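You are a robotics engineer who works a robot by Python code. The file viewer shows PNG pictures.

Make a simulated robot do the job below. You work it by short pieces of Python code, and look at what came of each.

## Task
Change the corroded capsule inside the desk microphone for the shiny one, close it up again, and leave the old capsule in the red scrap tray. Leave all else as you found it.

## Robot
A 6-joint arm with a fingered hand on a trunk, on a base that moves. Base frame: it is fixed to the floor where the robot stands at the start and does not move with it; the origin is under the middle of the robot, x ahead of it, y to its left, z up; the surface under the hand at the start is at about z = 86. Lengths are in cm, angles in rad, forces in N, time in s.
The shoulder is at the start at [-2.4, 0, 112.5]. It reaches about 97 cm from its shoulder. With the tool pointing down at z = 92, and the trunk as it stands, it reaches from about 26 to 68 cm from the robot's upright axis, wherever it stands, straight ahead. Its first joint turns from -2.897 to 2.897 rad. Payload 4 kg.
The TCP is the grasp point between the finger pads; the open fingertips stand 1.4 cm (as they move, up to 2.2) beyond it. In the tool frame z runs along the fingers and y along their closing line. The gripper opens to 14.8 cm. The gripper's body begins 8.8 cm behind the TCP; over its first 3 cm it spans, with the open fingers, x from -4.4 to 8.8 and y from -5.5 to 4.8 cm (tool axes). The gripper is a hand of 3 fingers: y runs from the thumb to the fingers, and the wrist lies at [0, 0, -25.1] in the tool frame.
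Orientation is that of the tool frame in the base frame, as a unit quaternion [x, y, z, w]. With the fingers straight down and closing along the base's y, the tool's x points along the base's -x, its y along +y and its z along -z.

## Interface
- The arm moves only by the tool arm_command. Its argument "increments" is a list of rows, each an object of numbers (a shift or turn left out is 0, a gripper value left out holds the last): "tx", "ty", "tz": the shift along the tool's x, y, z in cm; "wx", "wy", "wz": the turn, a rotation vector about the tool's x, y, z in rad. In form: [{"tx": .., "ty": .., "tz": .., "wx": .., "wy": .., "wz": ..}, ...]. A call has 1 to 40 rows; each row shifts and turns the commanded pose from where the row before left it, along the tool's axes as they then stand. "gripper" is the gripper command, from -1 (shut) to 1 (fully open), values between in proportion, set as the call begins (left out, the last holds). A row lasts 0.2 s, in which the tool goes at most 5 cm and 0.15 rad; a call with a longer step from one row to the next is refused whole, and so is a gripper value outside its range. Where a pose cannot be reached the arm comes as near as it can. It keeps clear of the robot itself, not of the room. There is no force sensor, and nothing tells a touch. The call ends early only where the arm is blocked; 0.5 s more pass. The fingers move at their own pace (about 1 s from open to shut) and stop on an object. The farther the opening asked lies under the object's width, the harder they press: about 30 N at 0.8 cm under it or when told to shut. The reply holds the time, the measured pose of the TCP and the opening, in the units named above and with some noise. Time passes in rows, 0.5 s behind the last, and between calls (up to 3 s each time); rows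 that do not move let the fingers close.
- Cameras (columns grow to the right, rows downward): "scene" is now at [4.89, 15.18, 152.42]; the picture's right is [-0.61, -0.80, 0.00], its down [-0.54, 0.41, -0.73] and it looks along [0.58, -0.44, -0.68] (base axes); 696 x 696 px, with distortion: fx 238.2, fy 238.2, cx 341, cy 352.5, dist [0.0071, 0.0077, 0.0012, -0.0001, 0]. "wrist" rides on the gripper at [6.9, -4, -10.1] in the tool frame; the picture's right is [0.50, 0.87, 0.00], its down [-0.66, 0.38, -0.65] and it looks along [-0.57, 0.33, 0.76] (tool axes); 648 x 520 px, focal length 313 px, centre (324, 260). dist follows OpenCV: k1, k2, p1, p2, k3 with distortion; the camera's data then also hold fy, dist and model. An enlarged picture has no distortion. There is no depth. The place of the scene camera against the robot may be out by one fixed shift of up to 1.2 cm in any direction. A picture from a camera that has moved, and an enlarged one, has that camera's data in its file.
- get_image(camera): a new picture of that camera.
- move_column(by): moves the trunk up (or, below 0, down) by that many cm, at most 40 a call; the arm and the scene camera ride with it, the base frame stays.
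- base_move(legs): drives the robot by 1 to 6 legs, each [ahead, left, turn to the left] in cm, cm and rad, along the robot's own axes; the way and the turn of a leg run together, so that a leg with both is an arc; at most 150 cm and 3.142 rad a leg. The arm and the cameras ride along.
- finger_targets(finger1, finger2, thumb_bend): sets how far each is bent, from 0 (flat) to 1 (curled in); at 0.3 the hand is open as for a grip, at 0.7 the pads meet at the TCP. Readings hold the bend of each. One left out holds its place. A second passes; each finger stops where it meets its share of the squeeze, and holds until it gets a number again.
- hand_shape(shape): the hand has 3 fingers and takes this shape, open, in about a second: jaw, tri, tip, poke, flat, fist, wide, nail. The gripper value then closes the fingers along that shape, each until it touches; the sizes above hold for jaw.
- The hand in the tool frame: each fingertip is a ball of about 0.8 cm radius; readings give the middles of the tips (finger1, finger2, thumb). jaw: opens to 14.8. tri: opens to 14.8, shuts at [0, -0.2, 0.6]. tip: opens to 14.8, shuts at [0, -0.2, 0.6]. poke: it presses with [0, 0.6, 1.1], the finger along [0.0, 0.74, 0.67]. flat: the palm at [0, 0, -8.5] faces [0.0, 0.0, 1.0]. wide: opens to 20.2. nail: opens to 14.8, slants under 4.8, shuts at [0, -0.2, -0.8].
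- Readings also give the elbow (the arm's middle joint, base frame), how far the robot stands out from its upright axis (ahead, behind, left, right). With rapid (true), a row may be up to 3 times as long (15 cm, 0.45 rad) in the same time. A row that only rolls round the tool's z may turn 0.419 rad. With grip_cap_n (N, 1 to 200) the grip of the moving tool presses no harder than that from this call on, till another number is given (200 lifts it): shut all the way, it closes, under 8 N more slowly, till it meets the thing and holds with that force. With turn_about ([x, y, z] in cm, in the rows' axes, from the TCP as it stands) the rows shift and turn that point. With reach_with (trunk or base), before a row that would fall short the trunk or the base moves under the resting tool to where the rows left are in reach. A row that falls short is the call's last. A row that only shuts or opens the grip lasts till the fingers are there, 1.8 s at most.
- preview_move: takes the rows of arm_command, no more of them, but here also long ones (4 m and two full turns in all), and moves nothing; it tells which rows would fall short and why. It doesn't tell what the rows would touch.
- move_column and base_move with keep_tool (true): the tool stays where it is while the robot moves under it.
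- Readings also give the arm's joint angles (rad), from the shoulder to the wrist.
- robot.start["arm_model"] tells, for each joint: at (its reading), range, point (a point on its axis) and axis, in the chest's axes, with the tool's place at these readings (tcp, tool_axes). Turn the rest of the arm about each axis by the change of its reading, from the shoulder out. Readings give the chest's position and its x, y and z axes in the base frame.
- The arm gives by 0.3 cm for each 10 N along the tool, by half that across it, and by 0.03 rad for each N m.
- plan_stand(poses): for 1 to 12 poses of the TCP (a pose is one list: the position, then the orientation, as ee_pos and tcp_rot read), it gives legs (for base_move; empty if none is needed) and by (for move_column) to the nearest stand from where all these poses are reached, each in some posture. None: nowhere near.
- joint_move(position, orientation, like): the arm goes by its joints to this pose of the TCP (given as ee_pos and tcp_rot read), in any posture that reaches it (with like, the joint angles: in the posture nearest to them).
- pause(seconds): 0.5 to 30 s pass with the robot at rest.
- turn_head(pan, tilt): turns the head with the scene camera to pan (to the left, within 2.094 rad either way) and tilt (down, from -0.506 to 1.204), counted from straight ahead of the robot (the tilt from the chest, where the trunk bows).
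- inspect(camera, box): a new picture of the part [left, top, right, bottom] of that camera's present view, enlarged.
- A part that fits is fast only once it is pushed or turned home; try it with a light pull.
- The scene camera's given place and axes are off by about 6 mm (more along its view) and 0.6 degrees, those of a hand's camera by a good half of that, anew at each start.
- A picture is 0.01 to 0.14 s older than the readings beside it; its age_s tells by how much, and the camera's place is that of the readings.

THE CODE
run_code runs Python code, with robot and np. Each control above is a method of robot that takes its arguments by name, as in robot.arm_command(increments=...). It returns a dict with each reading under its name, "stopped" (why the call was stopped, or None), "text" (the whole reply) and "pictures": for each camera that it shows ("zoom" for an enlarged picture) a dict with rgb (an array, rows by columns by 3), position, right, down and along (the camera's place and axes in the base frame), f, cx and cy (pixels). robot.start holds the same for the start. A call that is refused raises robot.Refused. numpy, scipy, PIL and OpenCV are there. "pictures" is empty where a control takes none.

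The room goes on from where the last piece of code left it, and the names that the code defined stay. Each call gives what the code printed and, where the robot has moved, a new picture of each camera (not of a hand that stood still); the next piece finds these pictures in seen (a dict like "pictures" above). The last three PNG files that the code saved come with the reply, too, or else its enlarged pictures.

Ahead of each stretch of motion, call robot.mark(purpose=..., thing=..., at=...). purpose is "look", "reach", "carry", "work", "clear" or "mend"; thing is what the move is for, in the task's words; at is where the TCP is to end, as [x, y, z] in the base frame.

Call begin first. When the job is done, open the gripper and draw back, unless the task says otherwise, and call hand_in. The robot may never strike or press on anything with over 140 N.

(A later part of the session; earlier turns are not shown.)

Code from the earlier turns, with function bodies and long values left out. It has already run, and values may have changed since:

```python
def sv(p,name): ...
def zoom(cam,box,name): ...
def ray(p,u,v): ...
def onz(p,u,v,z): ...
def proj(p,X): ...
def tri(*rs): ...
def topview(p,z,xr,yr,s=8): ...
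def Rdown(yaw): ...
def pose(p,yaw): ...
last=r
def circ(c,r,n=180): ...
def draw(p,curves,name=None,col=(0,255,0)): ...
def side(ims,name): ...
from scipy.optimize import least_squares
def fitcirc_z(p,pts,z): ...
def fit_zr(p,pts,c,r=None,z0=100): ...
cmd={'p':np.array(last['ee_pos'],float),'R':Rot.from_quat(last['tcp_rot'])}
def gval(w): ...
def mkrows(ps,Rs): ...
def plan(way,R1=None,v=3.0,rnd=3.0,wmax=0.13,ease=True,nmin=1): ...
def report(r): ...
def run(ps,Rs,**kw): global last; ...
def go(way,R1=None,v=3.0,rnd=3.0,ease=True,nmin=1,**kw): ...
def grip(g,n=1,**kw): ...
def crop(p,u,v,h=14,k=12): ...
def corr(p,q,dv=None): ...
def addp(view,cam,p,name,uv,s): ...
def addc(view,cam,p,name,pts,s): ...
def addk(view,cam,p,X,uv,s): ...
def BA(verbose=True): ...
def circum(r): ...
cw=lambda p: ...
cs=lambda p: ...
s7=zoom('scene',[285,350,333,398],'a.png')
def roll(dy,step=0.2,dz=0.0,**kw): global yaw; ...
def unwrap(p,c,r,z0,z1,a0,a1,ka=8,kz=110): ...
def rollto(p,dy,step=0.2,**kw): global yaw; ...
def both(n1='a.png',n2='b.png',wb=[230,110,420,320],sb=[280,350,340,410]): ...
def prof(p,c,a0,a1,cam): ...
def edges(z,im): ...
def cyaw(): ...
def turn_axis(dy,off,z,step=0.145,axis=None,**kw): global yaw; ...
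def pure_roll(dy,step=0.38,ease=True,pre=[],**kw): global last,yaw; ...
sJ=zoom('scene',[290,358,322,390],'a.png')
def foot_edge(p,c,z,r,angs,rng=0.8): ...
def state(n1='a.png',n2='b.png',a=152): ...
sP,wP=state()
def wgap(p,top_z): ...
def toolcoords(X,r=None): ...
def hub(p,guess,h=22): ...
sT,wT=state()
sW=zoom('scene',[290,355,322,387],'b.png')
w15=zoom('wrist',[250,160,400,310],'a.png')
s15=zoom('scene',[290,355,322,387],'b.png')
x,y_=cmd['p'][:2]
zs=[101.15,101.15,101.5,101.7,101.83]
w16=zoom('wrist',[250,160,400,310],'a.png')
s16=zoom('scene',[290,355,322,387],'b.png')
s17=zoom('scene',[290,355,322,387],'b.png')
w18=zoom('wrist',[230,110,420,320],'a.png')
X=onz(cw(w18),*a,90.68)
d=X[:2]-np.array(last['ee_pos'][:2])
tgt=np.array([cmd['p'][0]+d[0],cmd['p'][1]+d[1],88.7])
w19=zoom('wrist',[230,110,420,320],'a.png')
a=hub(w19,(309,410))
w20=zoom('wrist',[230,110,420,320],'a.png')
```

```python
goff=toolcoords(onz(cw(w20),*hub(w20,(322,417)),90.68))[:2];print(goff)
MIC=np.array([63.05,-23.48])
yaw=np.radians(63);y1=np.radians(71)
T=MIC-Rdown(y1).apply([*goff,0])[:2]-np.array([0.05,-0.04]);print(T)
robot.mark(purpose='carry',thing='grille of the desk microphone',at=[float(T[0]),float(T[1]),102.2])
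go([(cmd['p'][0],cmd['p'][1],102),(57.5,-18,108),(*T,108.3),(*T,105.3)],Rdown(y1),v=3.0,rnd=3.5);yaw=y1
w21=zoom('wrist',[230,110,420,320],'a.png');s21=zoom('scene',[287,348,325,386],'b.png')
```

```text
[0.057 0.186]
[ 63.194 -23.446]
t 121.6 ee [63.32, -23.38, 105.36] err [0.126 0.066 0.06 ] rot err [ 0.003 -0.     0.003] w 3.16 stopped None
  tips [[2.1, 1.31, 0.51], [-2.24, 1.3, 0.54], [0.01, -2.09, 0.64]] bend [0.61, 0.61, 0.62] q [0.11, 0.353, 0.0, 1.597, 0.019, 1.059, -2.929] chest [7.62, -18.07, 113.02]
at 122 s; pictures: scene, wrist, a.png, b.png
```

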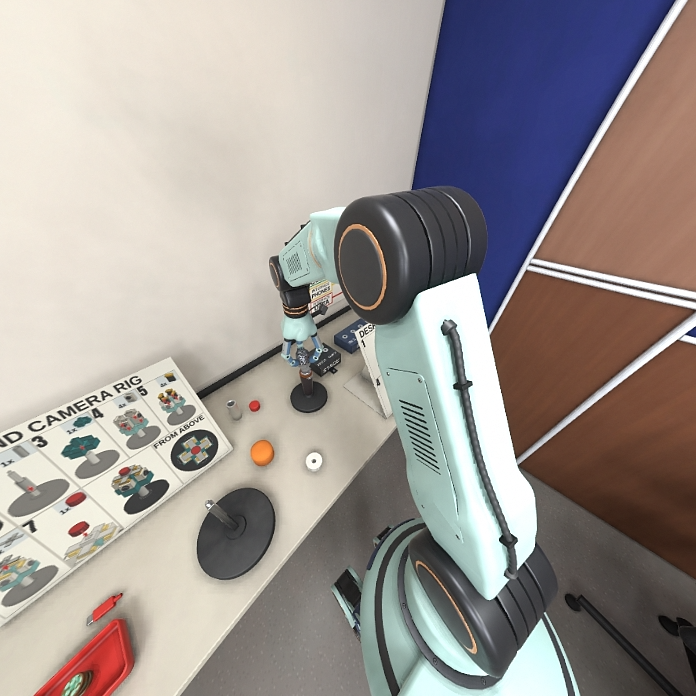

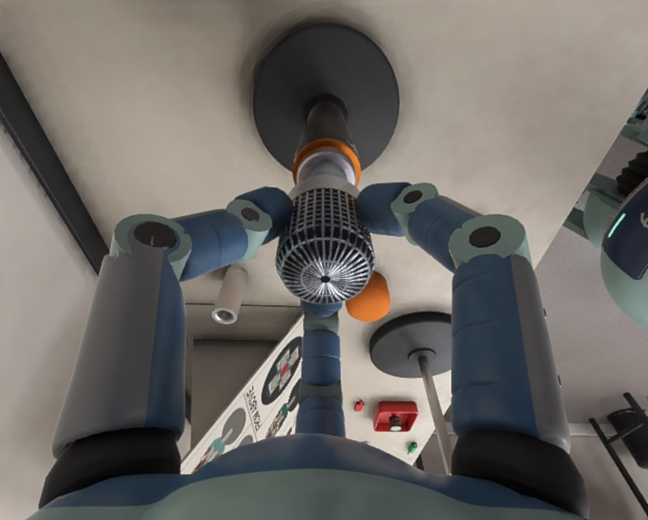

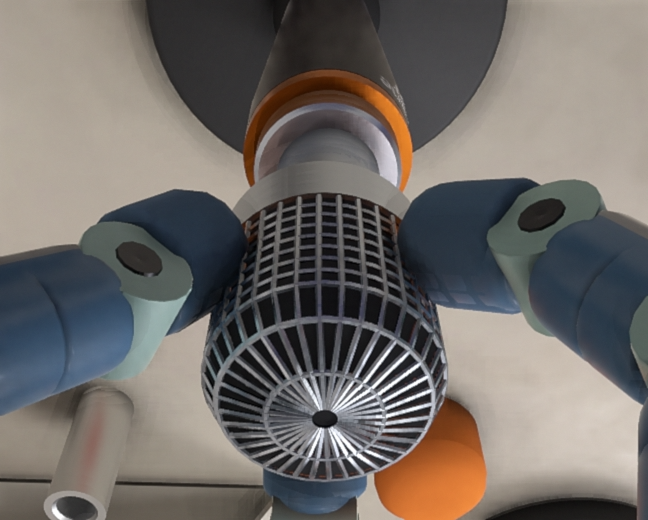

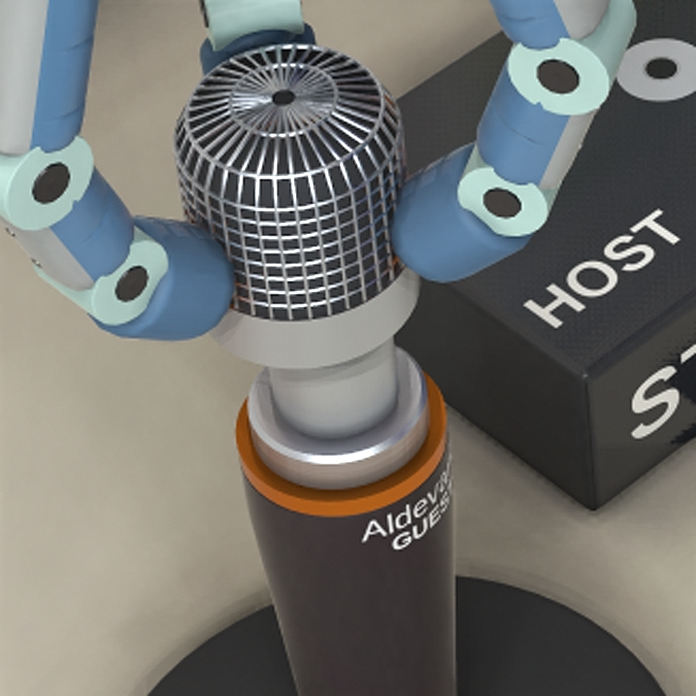

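```python
def fit2(obs,x0,r=None):
    def f(q):
        rr=q[3] if r is None else r
        return np.concatenate([[np.linalg.norm(onz(p,u,v,q[2])[:2]-q[:2])-rr for u,v in pts] for p,pts in obs])
    s=least_squares(f,x0 if r is None else x0[:3]);return s.x,np.abs(s.fun).max()
G,e=tri(ray(cw(w21),*hub(w21,(324,419))),ray(cs(s21),*hub(s21,(284,97))));print('hub',G,e,toolcoords(G))
rim=fit2([(cw(w21),[(236,206),(255,184),(285,168),(322,161),(360,168),(390,184),(408,204)]),(cs(s21),[(218,338),(240,355),(275,366),(310,368),(350,361),(385,342),(410,315),(419,290)])],[63,-23.5,102.7,2]);print('rim',rim)
ring=fit2([(cw(w21),[(244,160),(250,185),(408,180),(413,155)]),(cs(s21),[(237,438),(250,476),(290,497),(335,501),(385,489),(425,462),(446,425)])],[63,-23.5,99,2]);print('ring',ring)
neck=fit2([(cw(w21),[(255,170),(262,143),(290,113),(328,103),(366,113),(393,140),(401,168)]),(cs(s21),[(251,420),(275,450),(310,462),(345,462),(385,450),(415,425),(428,400)])],[63,-23.5,99.7,1.7]);print('neck',neck)
cur=[circ(rim[0][:3],rim[0][3]),circ(neck[0][:3],neck[0][3]),circ((*rim[0][:2],99.0),1.95)]
side([draw(cw(w21),cur),draw(cs(s21),cur)],'a.png')
print(toolcoords(rim[0][:3]))
```

```text
hub [ 63.115 -23.314 107.262] [np.float64(0.051694285924444125), np.float64(0.05169428592445211)] [-0.001  0.216 -1.902]
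rim (array([ 63.111, -23.285, 102.617,   1.918]), np.float64(0.014461837069328576))
ring (array([ 63.014, -23.43 ,  99.058,   1.908]), np.float64(0.07231920203685127))
neck (array([ 63.036, -23.488,  99.728,   1.625]), np.float64(0.025690349766294363))
[-0.015  0.227  2.743]
at 122 s; pictures: a.png
```

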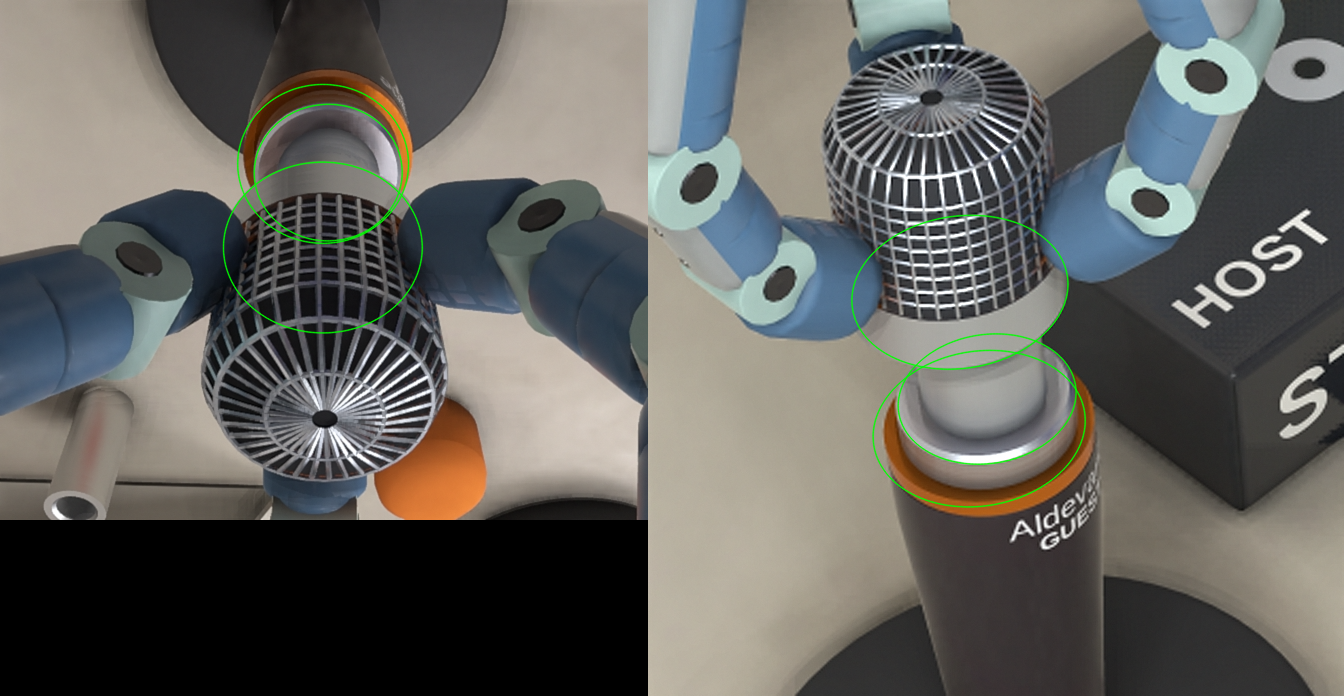

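```python
T=cmd['p'][:2]+np.array([-0.07,-0.18])
go([(*T,104.6),(*T,102.75)],v=0.55,rnd=0.3,ease=False)
w22=zoom('wrist',[230,110,420,320],'a.png');s22=zoom('scene',[290,355,322,387],'b.png')
```

```text
t 123.0 ee [63.23, -23.76, 102.7] err [ 0.106 -0.134 -0.05 ] rot err [ 0.001 -0.002  0.001] w 3.16 stopped None
  tips [[2.1, 1.31, 0.51], [-2.24, 1.3, 0.54], [0.01, -2.09, 0.64]] bend [0.61, 0.61, 0.62] q [0.115, 0.38, 0.0, 1.634, 0.021, 0.993, -2.934] chest [7.63, -18.08, 113.02]
at 123 s; pictures: scene, wrist, a.png, b.png
```

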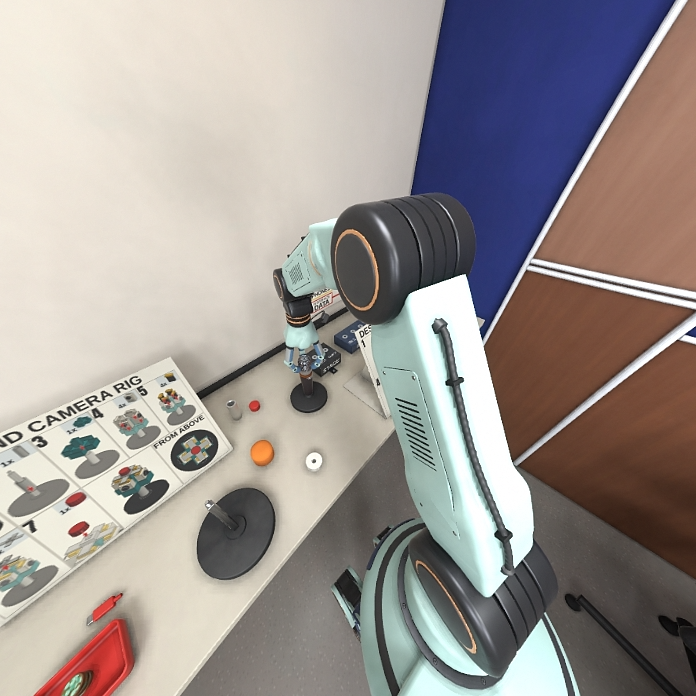

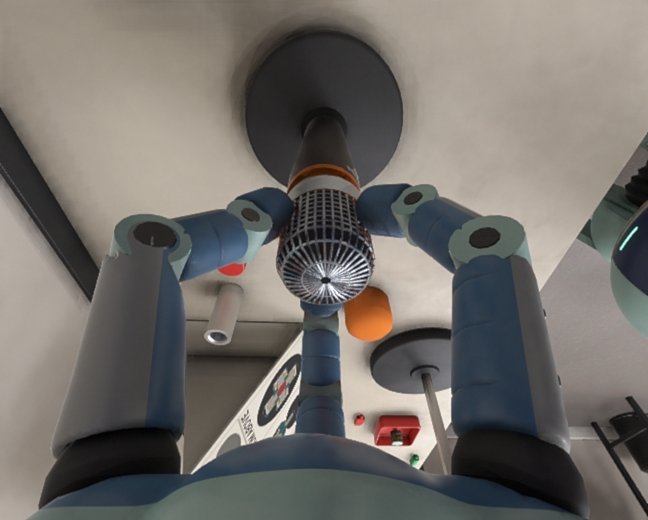

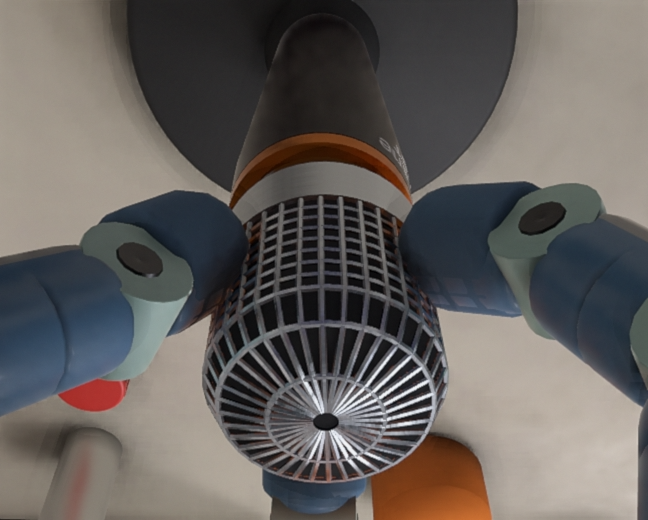

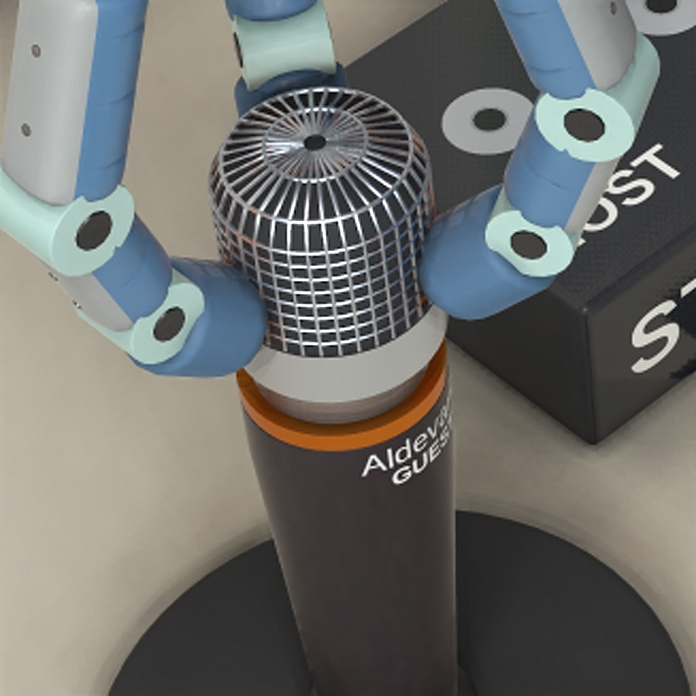

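```python
G,e=tri(ray(cw(w22),*hub(w22,(325,422))),ray(cs(s22),*hub(s22,(314,142))));print('hub',G,e,toolcoords(G))
rim=fit2([(cw(w22),[(233,210),(255,184),(285,168),(322,161),(360,168),(390,184),(411,206)]),(cs(s22),[(250,374),(275,392),(305,400),(335,402),(375,394),(410,375),(437,347),(447,322)])],[63,-23.5,100,2]);print('rim',rim)
ring=fit2([(cw(w22),[(236,182),(255,157),(285,139),(322,133),(360,139),(390,157),(408,182)]),(cs(s22),[(243,410),(265,435),(300,448),(335,451),(375,444),(410,427),(437,400)])],[63,-23.5,98.7,2]);print('ringbot',ring)
print(ring[0]-rim[0])
```

```text
hub [ 62.986 -23.536 104.612] [np.float64(0.009590826721753353), np.float64(0.00959082672173933)] [-0.136  0.302 -1.912]
rim (array([ 63.041, -23.537,  99.98 ,   1.973]), np.float64(0.02603184759303434))
ringbot (array([ 63.059, -23.478,  98.678,   1.995]), np.float64(0.034983294465169124))
[ 0.018  0.059 -1.302  0.022]
at 123 s; pictures: none, as the robot has not moved
```

```python
go([cmd['p']+np.array([0.02,0.05,-0.78])],v=0.2,ease=False)
MICC=(63.08,-23.5)
def gap(s,a=152):
    z,im=prof(s,MICC,a-7,a+7,cs)
    o=im[:,0]-im[:,2];g=im[:,2];k=np.argmax(o);h=o[k]/2;j=k
    while o[j]>h:j+=1
    sel=(z>z[j]+1.15)&(z<z[j]+1.5);lv=np.median(g[sel]);m=np.nonzero(sel)[0][0]
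    while g[m]>0.75*lv:m-=1
    return round(z[m]-z[j]-1.575,3)
def look(a=152):
    s=zoom('scene',[290,358,322,390],'b.png');w=zoom('wrist',[230,110,420,320],'a.png')
    print('gap',gap(s,a),'circum',circum(last),'hub w',hub(w,(318,415),28),'yaw',np.degrees(yaw));return s,w
print([gap(s) for s in (s7,sJ,sP,sT)])
s23,w23=look()
```

```text
t 124.2 ee [63.17, -23.59, 102.14] err [ 0.026 -0.014  0.17 ] rot err [ 0.001 -0.002  0.001] w 3.16 stopped None
  tips [[2.1, 1.31, 0.51], [-2.24, 1.3, 0.54], [0.01, -2.09, 0.64]] bend [0.61, 0.61, 0.62] q [0.115, 0.389, 0.0, 1.639, 0.021, 0.981, -2.934] chest [7.63, -18.07, 113.03]
[np.float64(0.01), np.float64(0.195), np.float64(0.305), np.float64(0.68)]
gap 0.45 circum (array([-0.068,  0.3  ]), np.float64(2.391382967957477), array([ 62.909, -23.428, 101.54 ])) hub w [324.429 422.578] yaw 71.0
at 124 s; pictures: scene, wrist, b.png, a.png
```

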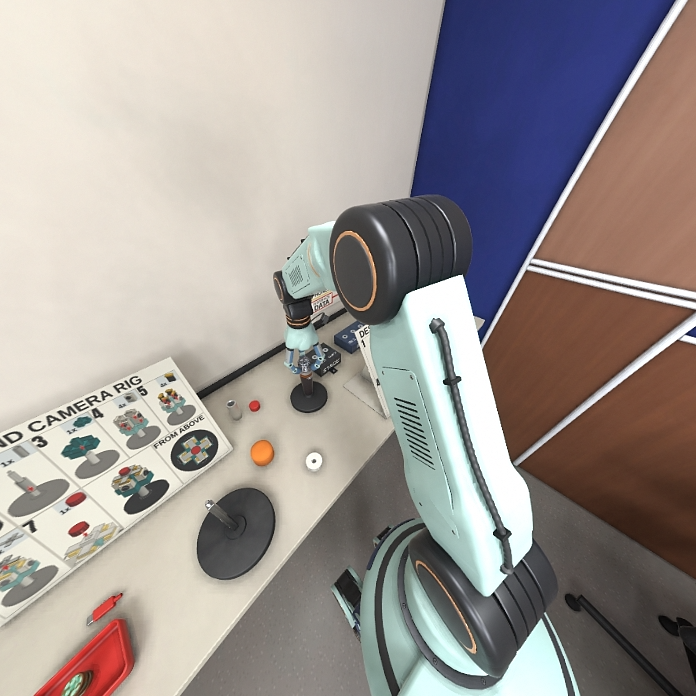

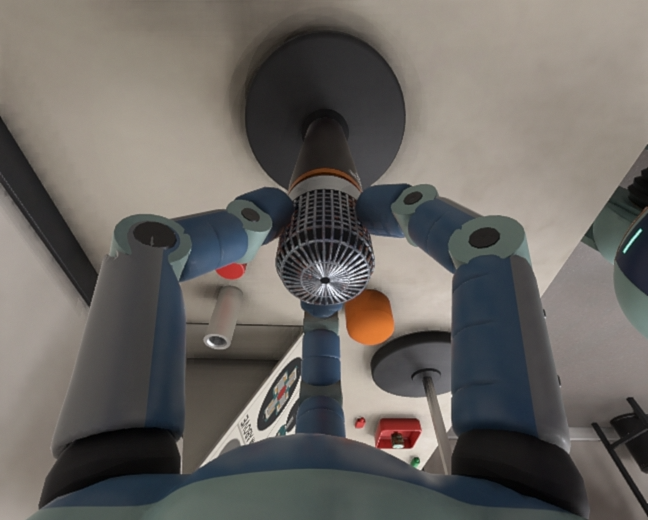

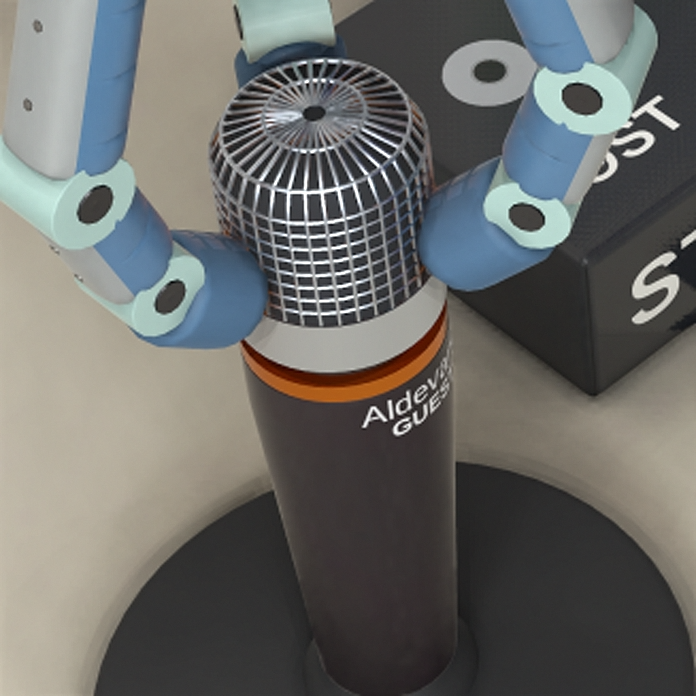

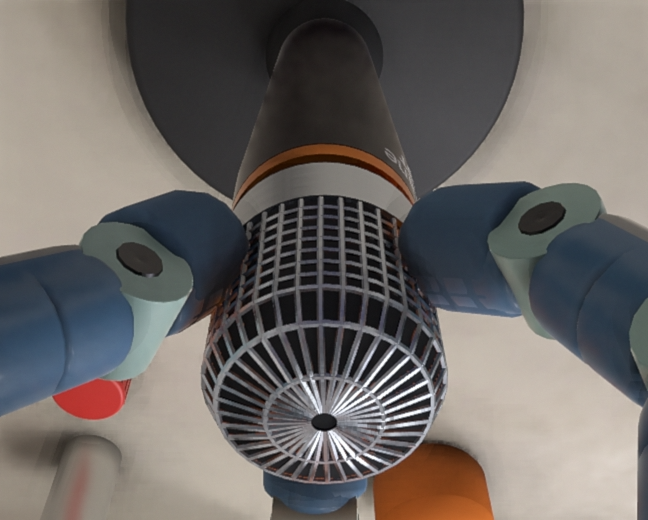

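```python
def screw(dy,off,dz=0.0,step=0.33,**kw):
    global yaw,last
    n=int(np.ceil(abs(dy)/step));w=np.r_[.5,np.ones(n-1),.5];ds=w/w.sum()*dy
    rows=([dict(tz=float(-dz))] if dz else [])+[dict(wz=float(-d)) for d in ds]
    off3=np.array([*off,0.]);piv=cmd['p']+cmd['R'].apply(off3)
    if np.linalg.norm(off3)>0.04: kw['turn_about']=[float(v) for v in off3]
    else: off3*=0;piv=cmd['p']
    r=robot.arm_command(increments=rows,**kw)
    yaw+=dy;cmd['R']=Rdown(yaw);cmd['p']=piv-cmd['R'].apply(off3)+np.array([0,0,dz]);last=r;report(r);return r
robot.mark(purpose='work',thing='grille of the desk microphone',at=[63.05,-23.5,101.9])
goff=(-0.03,0.23)
try:
    screw(-2.2,goff,dz=-0.08)
    s24,w24=look()
except robot.Refused as e: print(e)
```

```text
t 126.5 ee [62.84, -23.62, 101.92] err [ 0.109 -0.04   0.03 ] rot err [ 0.003  0.001 -0.004] w 3.23 stopped None
  tips [[2.1, 1.31, 0.51], [-2.25, 1.37, 0.51], [-0.06, -2.11, 0.5]] bend [0.61, 0.61, 0.62] q [0.117, 0.38, 0.0, 1.655, 0.024, 0.976, -0.731] chest [7.62, -18.07, 113.02]
gap 0.395 circum (array([-0.089,  0.301]), np.float64(2.410811816846944), array([ 63.137, -23.521, 101.32 ])) hub w [328.038 422.952] yaw -55.05071492878112
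at 126 s; pictures: scene, wrist, b.png, a.png
```

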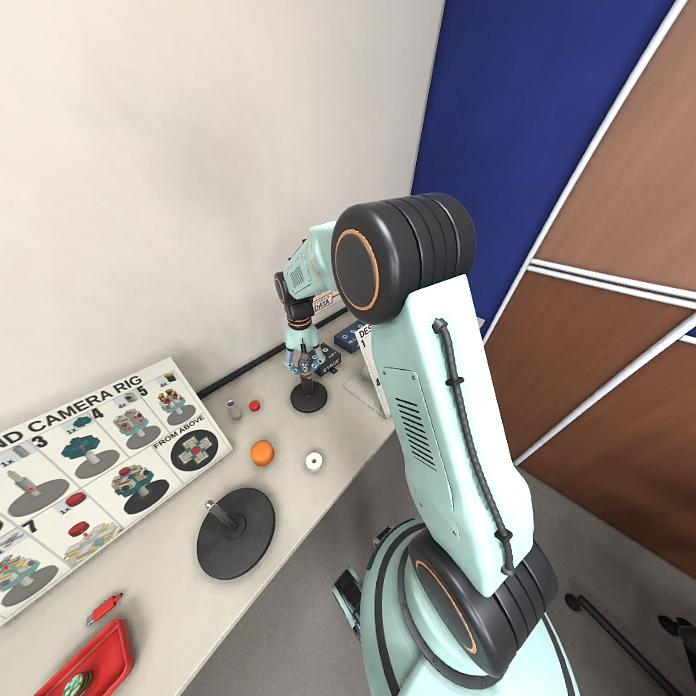

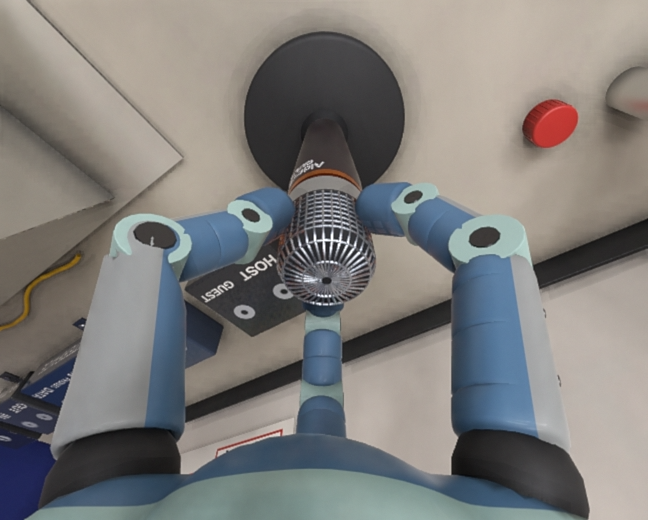

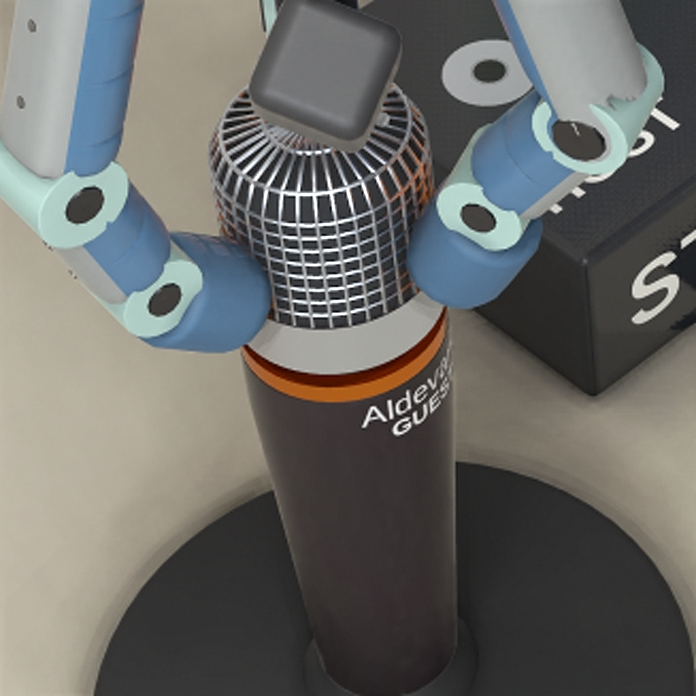

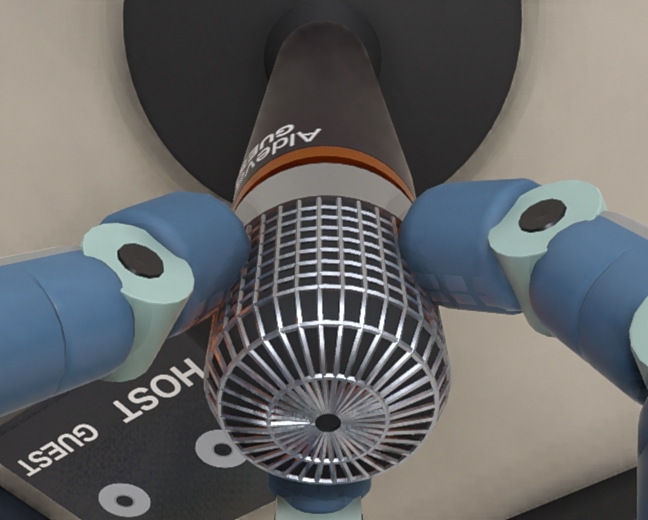

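```python
screw(-3.65,goff,dz=-0.1)
s25,w25=look(175)
def rewind(dy,z,xy=None,w=5.7):
    xy=cmd['p'][:2] if xy is None else xy
    return pure_roll(dy,pre=[(*cmd['p'][:2],z),(*xy,z)],gripper=gval(w))
piv=cmd['p']+cmd['R'].apply([*goff,0]);print(piv)
robot.mark(purpose='reach',thing='grille of the desk microphone',at=[63.05,-23.5,101.9])
rewind(5.85,101.88,piv[:2])
s26,w26=look()
a=hub(w26,(310,412),28);G,e=tri(ray(cw(w26),*a),ray(cs(s26),*hub(s26,(314,120))));print(G,e,toolcoords(G))
```

```text
t 129.7 ee [63.37, -23.64, 101.86] err [ 0.202 -0.16   0.07 ] rot err [ 0.003 -0.003 -0.005] w 3.24 stopped None
  tips [[2.1, 1.31, 0.51], [-2.25, 1.37, 0.51], [-0.06, -2.11, 0.5]] bend [0.61, 0.61, 0.62] q [0.113, 0.393, 0.0, 1.637, 0.024, 0.979, 2.925] chest [7.62, -18.07, 113.02]
gap 0.31 circum (array([-0.089,  0.301]), np.float64(2.410811816846944), array([ 63.064, -23.578, 101.259])) hub w [326.062 424.231] yaw -264.1803101515316
[ 62.936 -23.473 101.79 ]
t 134.8 ee [62.93, -23.54, 101.84] err [-0.006 -0.067 -0.04 ] rot err [ 0.001 -0.002  0.003] w 5.79 stopped None
  tips [[3.21, 1.86, 0.52], [-3.16, 1.84, 0.6], [0.03, -3.7, 0.62]] bend [0.55, 0.54, 0.55] q [0.113, 0.386, 0.0, 1.651, 0.019, 0.97, -2.93] chest [7.63, -18.07, 113.02]
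gap 0.315 circum (array([ 0.031, -0.011]), np.float64(3.688906261536035), array([ 62.932, -23.572, 101.24 ])) hub w [308.364 421.898] yaw 70.99999999999996
[ 63.022 -23.475 104.007] [np.float64(0.00822982433963919), np.float64(0.008229824339617197)] [-0.095 -0.069 -2.166]
at 135 s; pictures: scene, wrist, b.png, a.png
```

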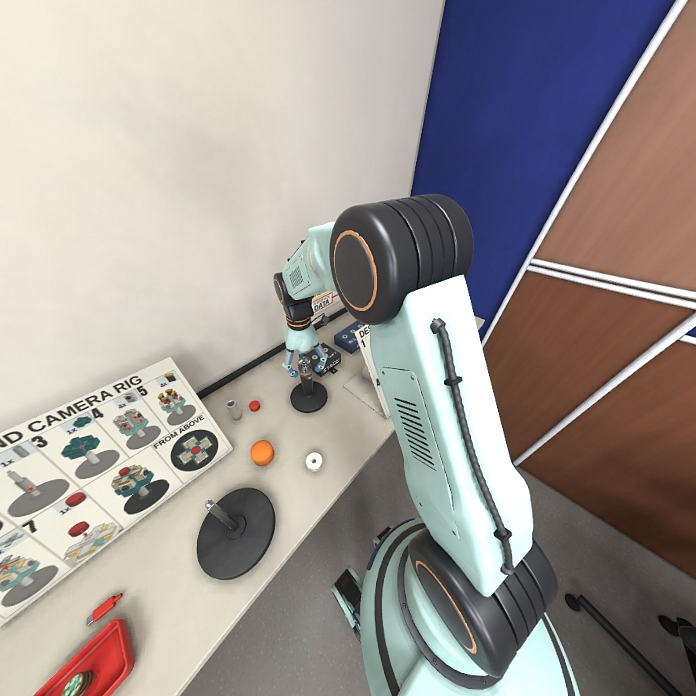

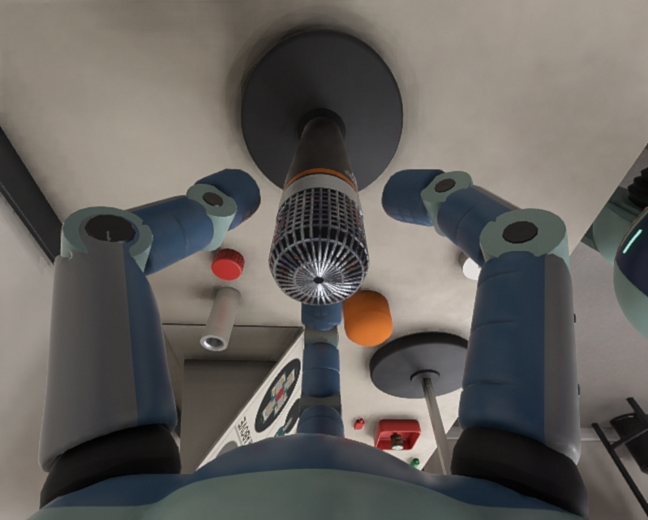

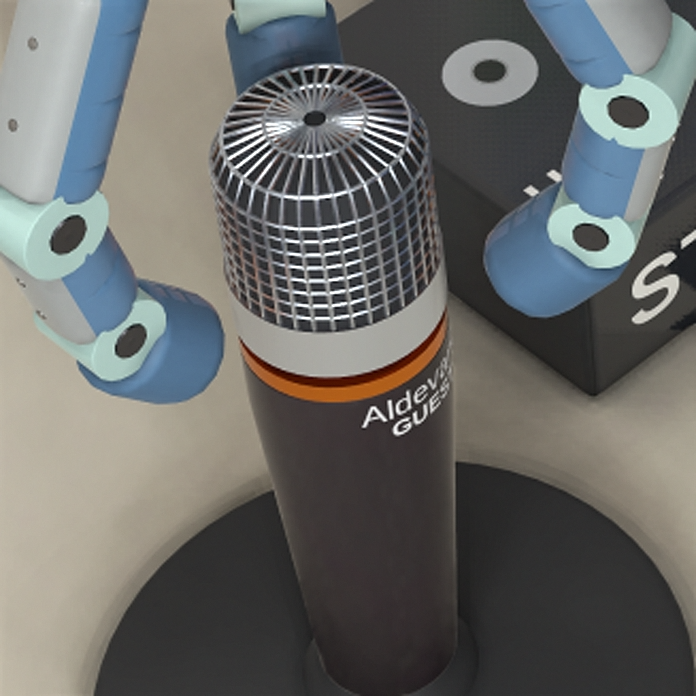

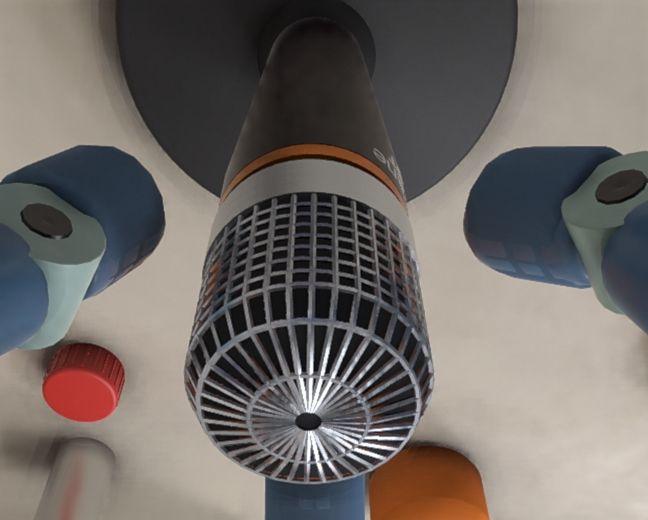

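```python
def regrip(f=15):
    grip(-1,grip_cap_n=f);c=circum(last)[0];print('off',c);return tuple(0.7*c)
o=regrip()
robot.mark(purpose='work',thing='grille of the desk microphone',at=[63.0,-23.5,101.7])
screw(-5.85,o,dz=-0.14,step=0.36)
s27,w27=look(175)
piv=cmd['p']+cmd['R'].apply([*o,0]);print(piv)
robot.mark(purpose='reach',thing='grille of the desk microphone',at=[63.0,-23.5,101.8])
rewind(5.85,101.8,piv[:2])
s28,w28=look()
a=hub(w28,(310,412),28);G,e=tri(ray(cw(w28),*a),ray(cs(s28),*hub(s28,(314,124))));print(G,e,toolcoords(G))
```

```text
t 136.3 ee [62.92, -23.57, 101.89] err [-0.016 -0.097  0.01 ] rot err [ 0.001 -0.002 -0.002] w 3.53 stopped None
  tips [[2.07, 1.2, 0.65], [-2.24, 1.32, 0.55], [-0.05, -2.52, 0.57]] bend [0.61, 0.6, 0.6] q [0.113, 0.384, 0.0, 1.649, 0.019, 0.972, -2.927] chest [7.61, -18.09, 113.02]
off [-0.121 -0.016]
t 140.6 ee [63.16, -23.55, 101.69] err [ 0.188 -0.068 -0.05 ] rot err [-0.003 -0.003 -0.004] w 3.44 stopped None
  tips [[2.07, 1.2, 0.65], [-2.09, 1.41, 0.55], [-0.07, -2.29, 0.44]] bend [0.61, 0.61, 0.61] q [0.112, 0.389, 0.0, 1.649, 0.017, 0.967, 2.929] chest [7.65, -18.08, 113.02]
gap 0.165 circum (array([-0.07 ,  0.111]), np.float64(2.401263058827533), array([ 63.044, -23.493, 101.089])) hub w [317.337 424.203] yaw -264.1803101515316
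[ 62.974 -23.397 101.74 ]
t 145.7 ee [62.91, -23.38, 101.81] err [-0.064  0.017  0.01 ] rot err [-0.    -0.003  0.001] w 5.73 stopped None
  tips [[3.17, 1.84, 0.56], [-3.07, 1.78, 0.52], [0.0, -3.71, 0.6]] bend [0.55, 0.55, 0.54] q [0.11, 0.384, 0.0, 1.655, 0.017, 0.969, -2.925] chest [7.64, -18.07, 113.02]
gap 0.17 circum (array([ 0.068, -0.069]), np.float64(3.6420666271406565), array([ 62.954, -23.467, 101.21 ])) hub w [308.1   412.453] yaw 70.99999999999996
[ 63.01  -23.481 103.848] [np.float64(0.03422335468671879), np.float64(0.034223354686736346)] [ 0.062 -0.133 -2.037]
at 146 s; pictures: scene, wrist, b.png, a.png
```

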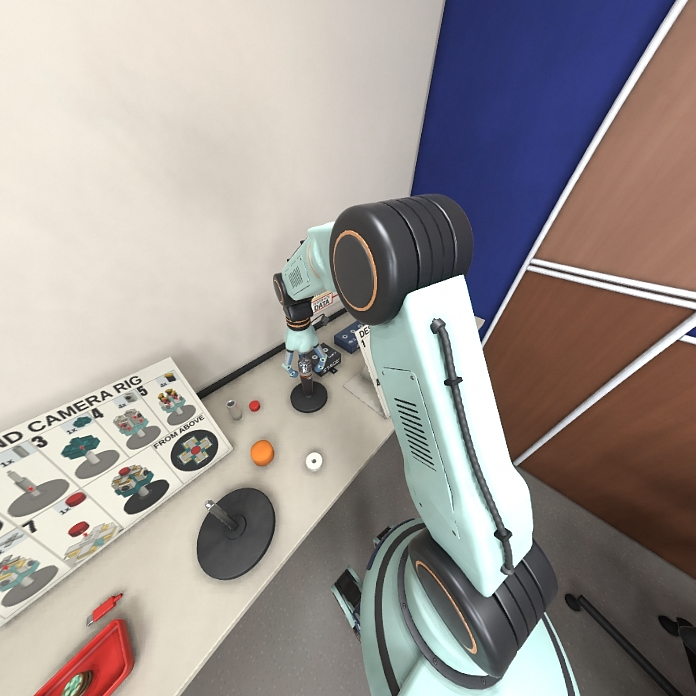

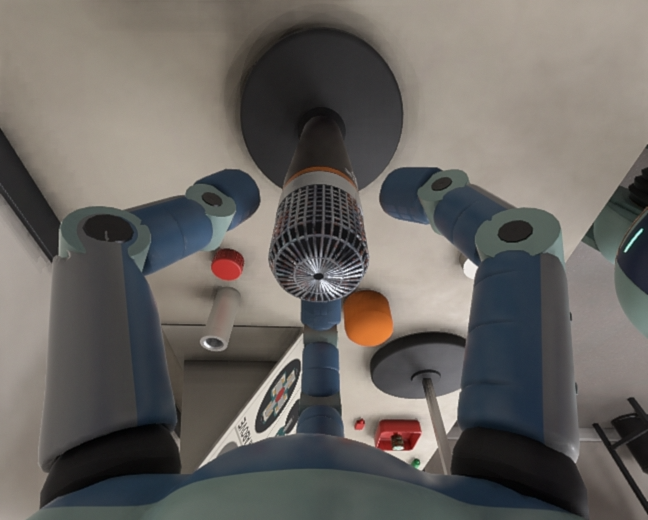

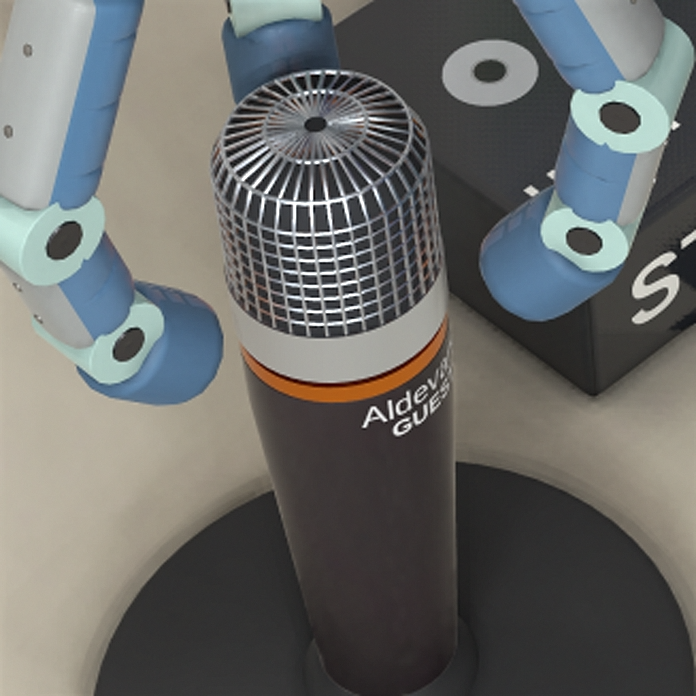

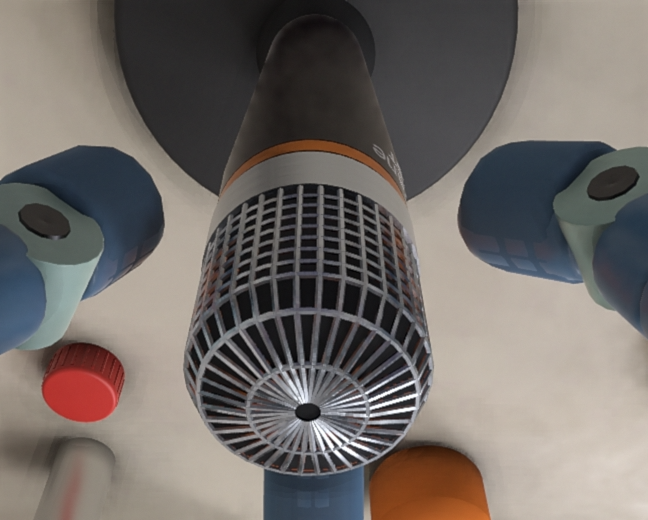

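```python
o=regrip()
robot.mark(purpose='work',thing='grille of the desk microphone',at=[63.0,-23.5,101.65])
screw(-5.85,o,dz=-0.14,step=0.36)
s29,w29=look(175)
piv=cmd['p']+cmd['R'].apply([*o,0]);print(piv)
robot.mark(purpose='reach',thing='grille of the desk microphone',at=[63.0,-23.5,101.7])
rewind(np.radians(45)-yaw,101.7,(piv[:2]+np.array([62.97,-23.46]))/2)
s30,w30=look(140)
a=hub(w30,(310,412),28);G,e=tri(ray(cw(w30),*a),ray(cs(s30),*hub(s30,(314,128))));print(G,e,toolcoords(G))
```

```text
t 147.0 ee [62.87, -23.34, 101.83] err [-0.104  0.057  0.03 ] rot err [-0.    -0.003 -0.004] w 3.62 stopped None
  tips [[2.17, 1.23, 0.66], [-2.13, 1.28, 0.54], [0.08, -2.8, 0.62]] bend [0.6, 0.61, 0.59] q [0.11, 0.382, 0.0, 1.656, 0.017, 0.969, -2.922] chest [7.62, -18.05, 113.02]
off [ 0.003 -0.203]
t 151.2 ee [62.96, -23.49, 101.72] err [-0.006 -0.032  0.06 ] rot err [ 0.004 -0.001 -0.007] w 3.47 stopped None
  tips [[2.0, 1.25, 0.57], [-1.96, 1.27, 0.56], [0.0, -2.43, 0.49]] bend [0.62, 0.62, 0.6] q [0.112, 0.389, 0.0, 1.653, 0.023, 0.969, 2.927] chest [7.6, -18.06, 113.02]
gap 0.035 circum (array([ 0.013, -0.054]), np.float64(2.376252409158264), array([ 63.016, -23.496, 101.12 ])) hub w [310.101 413.189] yaw -264.1803101515316
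[ 63.108 -23.445 101.66 ]
t 155.9 ee [63.03, -23.55, 101.66] err [-0.009 -0.097 -0.04 ] rot err [ 0.002  0.001 -0.001] w 5.76 stopped None
  tips [[3.07, 1.87, 0.54], [-3.15, 1.83, 0.6], [-0.04, -3.58, 0.63]] bend [0.55, 0.54, 0.54] q [0.112, 0.391, 0.0, 1.644, 0.019, 0.976, -2.473] chest [7.62, -18.07, 113.02]
gap 0.03 circum (array([-0.028,  0.026]), np.float64(3.6056728623617027), array([ 63.031, -23.511, 101.06 ])) hub w [316.462 411.255] yaw 45.0
[ 63.03  -23.532 103.63 ] [np.float64(0.08434730772042802), np.float64(0.08434730772042107)] [-0.014  0.017 -1.969]
at 156 s; pictures: scene, wrist, b.png, a.png
```

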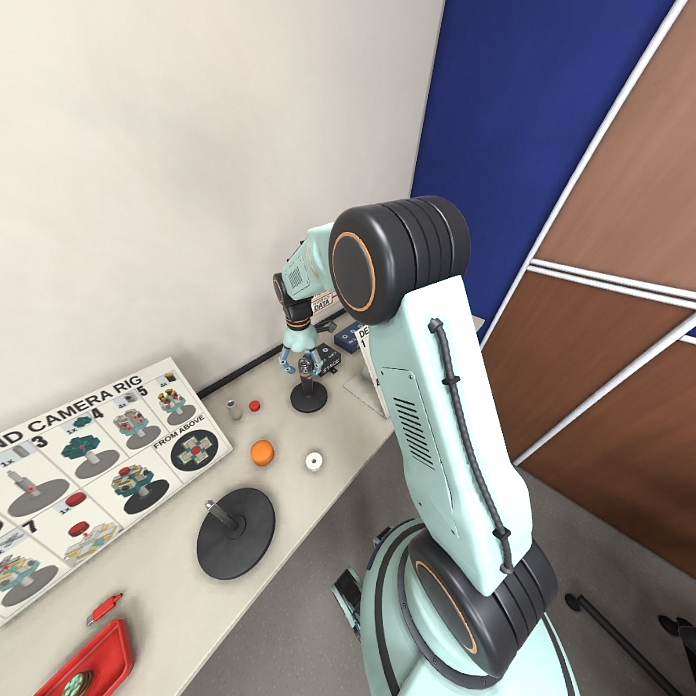

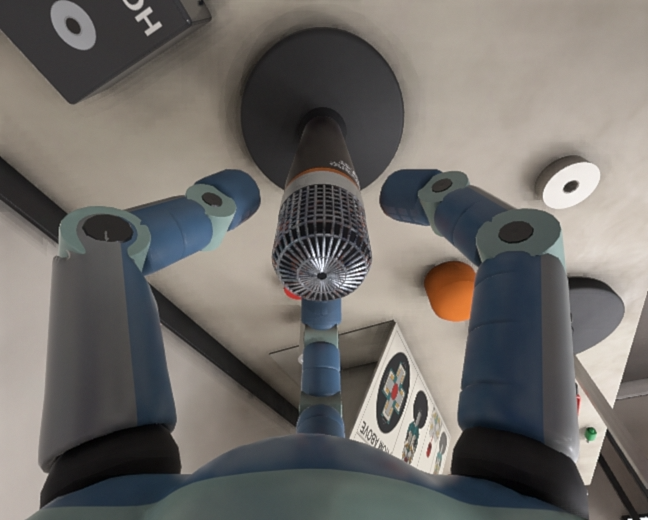

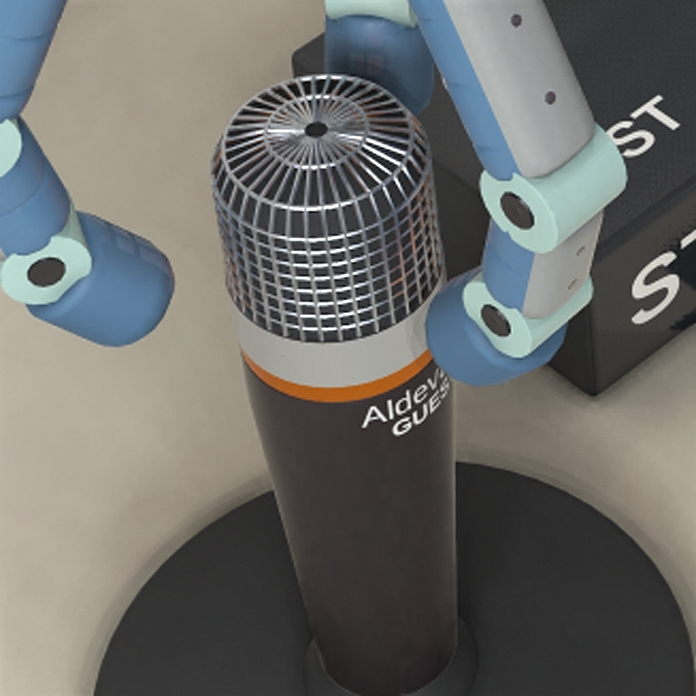

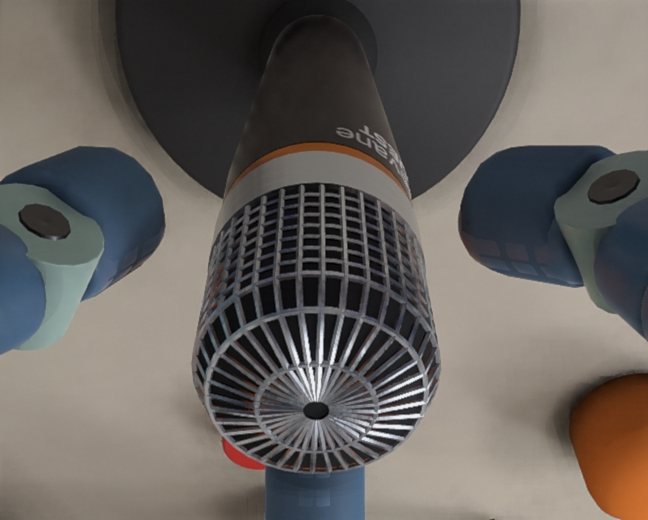

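```python
o=regrip(25)
robot.mark(purpose='work',thing='grille of the desk microphone',at=[63.0,-23.5,101.6])
w31=zoom('wrist',[230,110,420,320],'a.png')
screw(-np.radians(85),o,dz=-0.22,step=0.22)
s32,w32=look(175)
side([w31['rgb'],w32['rgb']],'a.png');side([s30['rgb'],s32['rgb']],'b.png')
```

```text
t 158.2 ee [63.05, -23.51, 101.61] err [ 0.011 -0.057 -0.09 ] rot err [ 0.002  0.005 -0.001] w 3.43 stopped None
  tips [[2.03, 1.23, 0.5], [-1.96, 1.22, 0.51], [0.06, -2.32, 0.48]] bend [0.62, 0.62, 0.61] q [0.11, 0.393, 0.0, 1.644, 0.019, 0.977, -2.471] chest [7.65, -18.07, 113.02]
off [0.038 0.014]
t 160.4 ee [63.1, -23.65, 101.75] err [ 0.061 -0.197  0.27 ] rot err [-0.001 -0.004 -0.002] w 3.41 stopped None
  tips [[2.36, 0.92, 0.48], [-1.74, 1.46, 0.44], [0.06, -2.32, 0.48]] bend [0.62, 0.63, 0.61] q [0.113, 0.391, 0.0, 1.651, 0.019, 0.965, -0.991] chest [7.65, -18.09, 113.02]
gap 0.0 circum (array([0.159, 0.046]), np.float64(2.3679445673031085), array([ 63.01 , -23.513, 101.149])) hub w [316.168 414.117] yaw -40.00000000000001
at 160 s; pictures: scene, wrist, a.png, b.png
```

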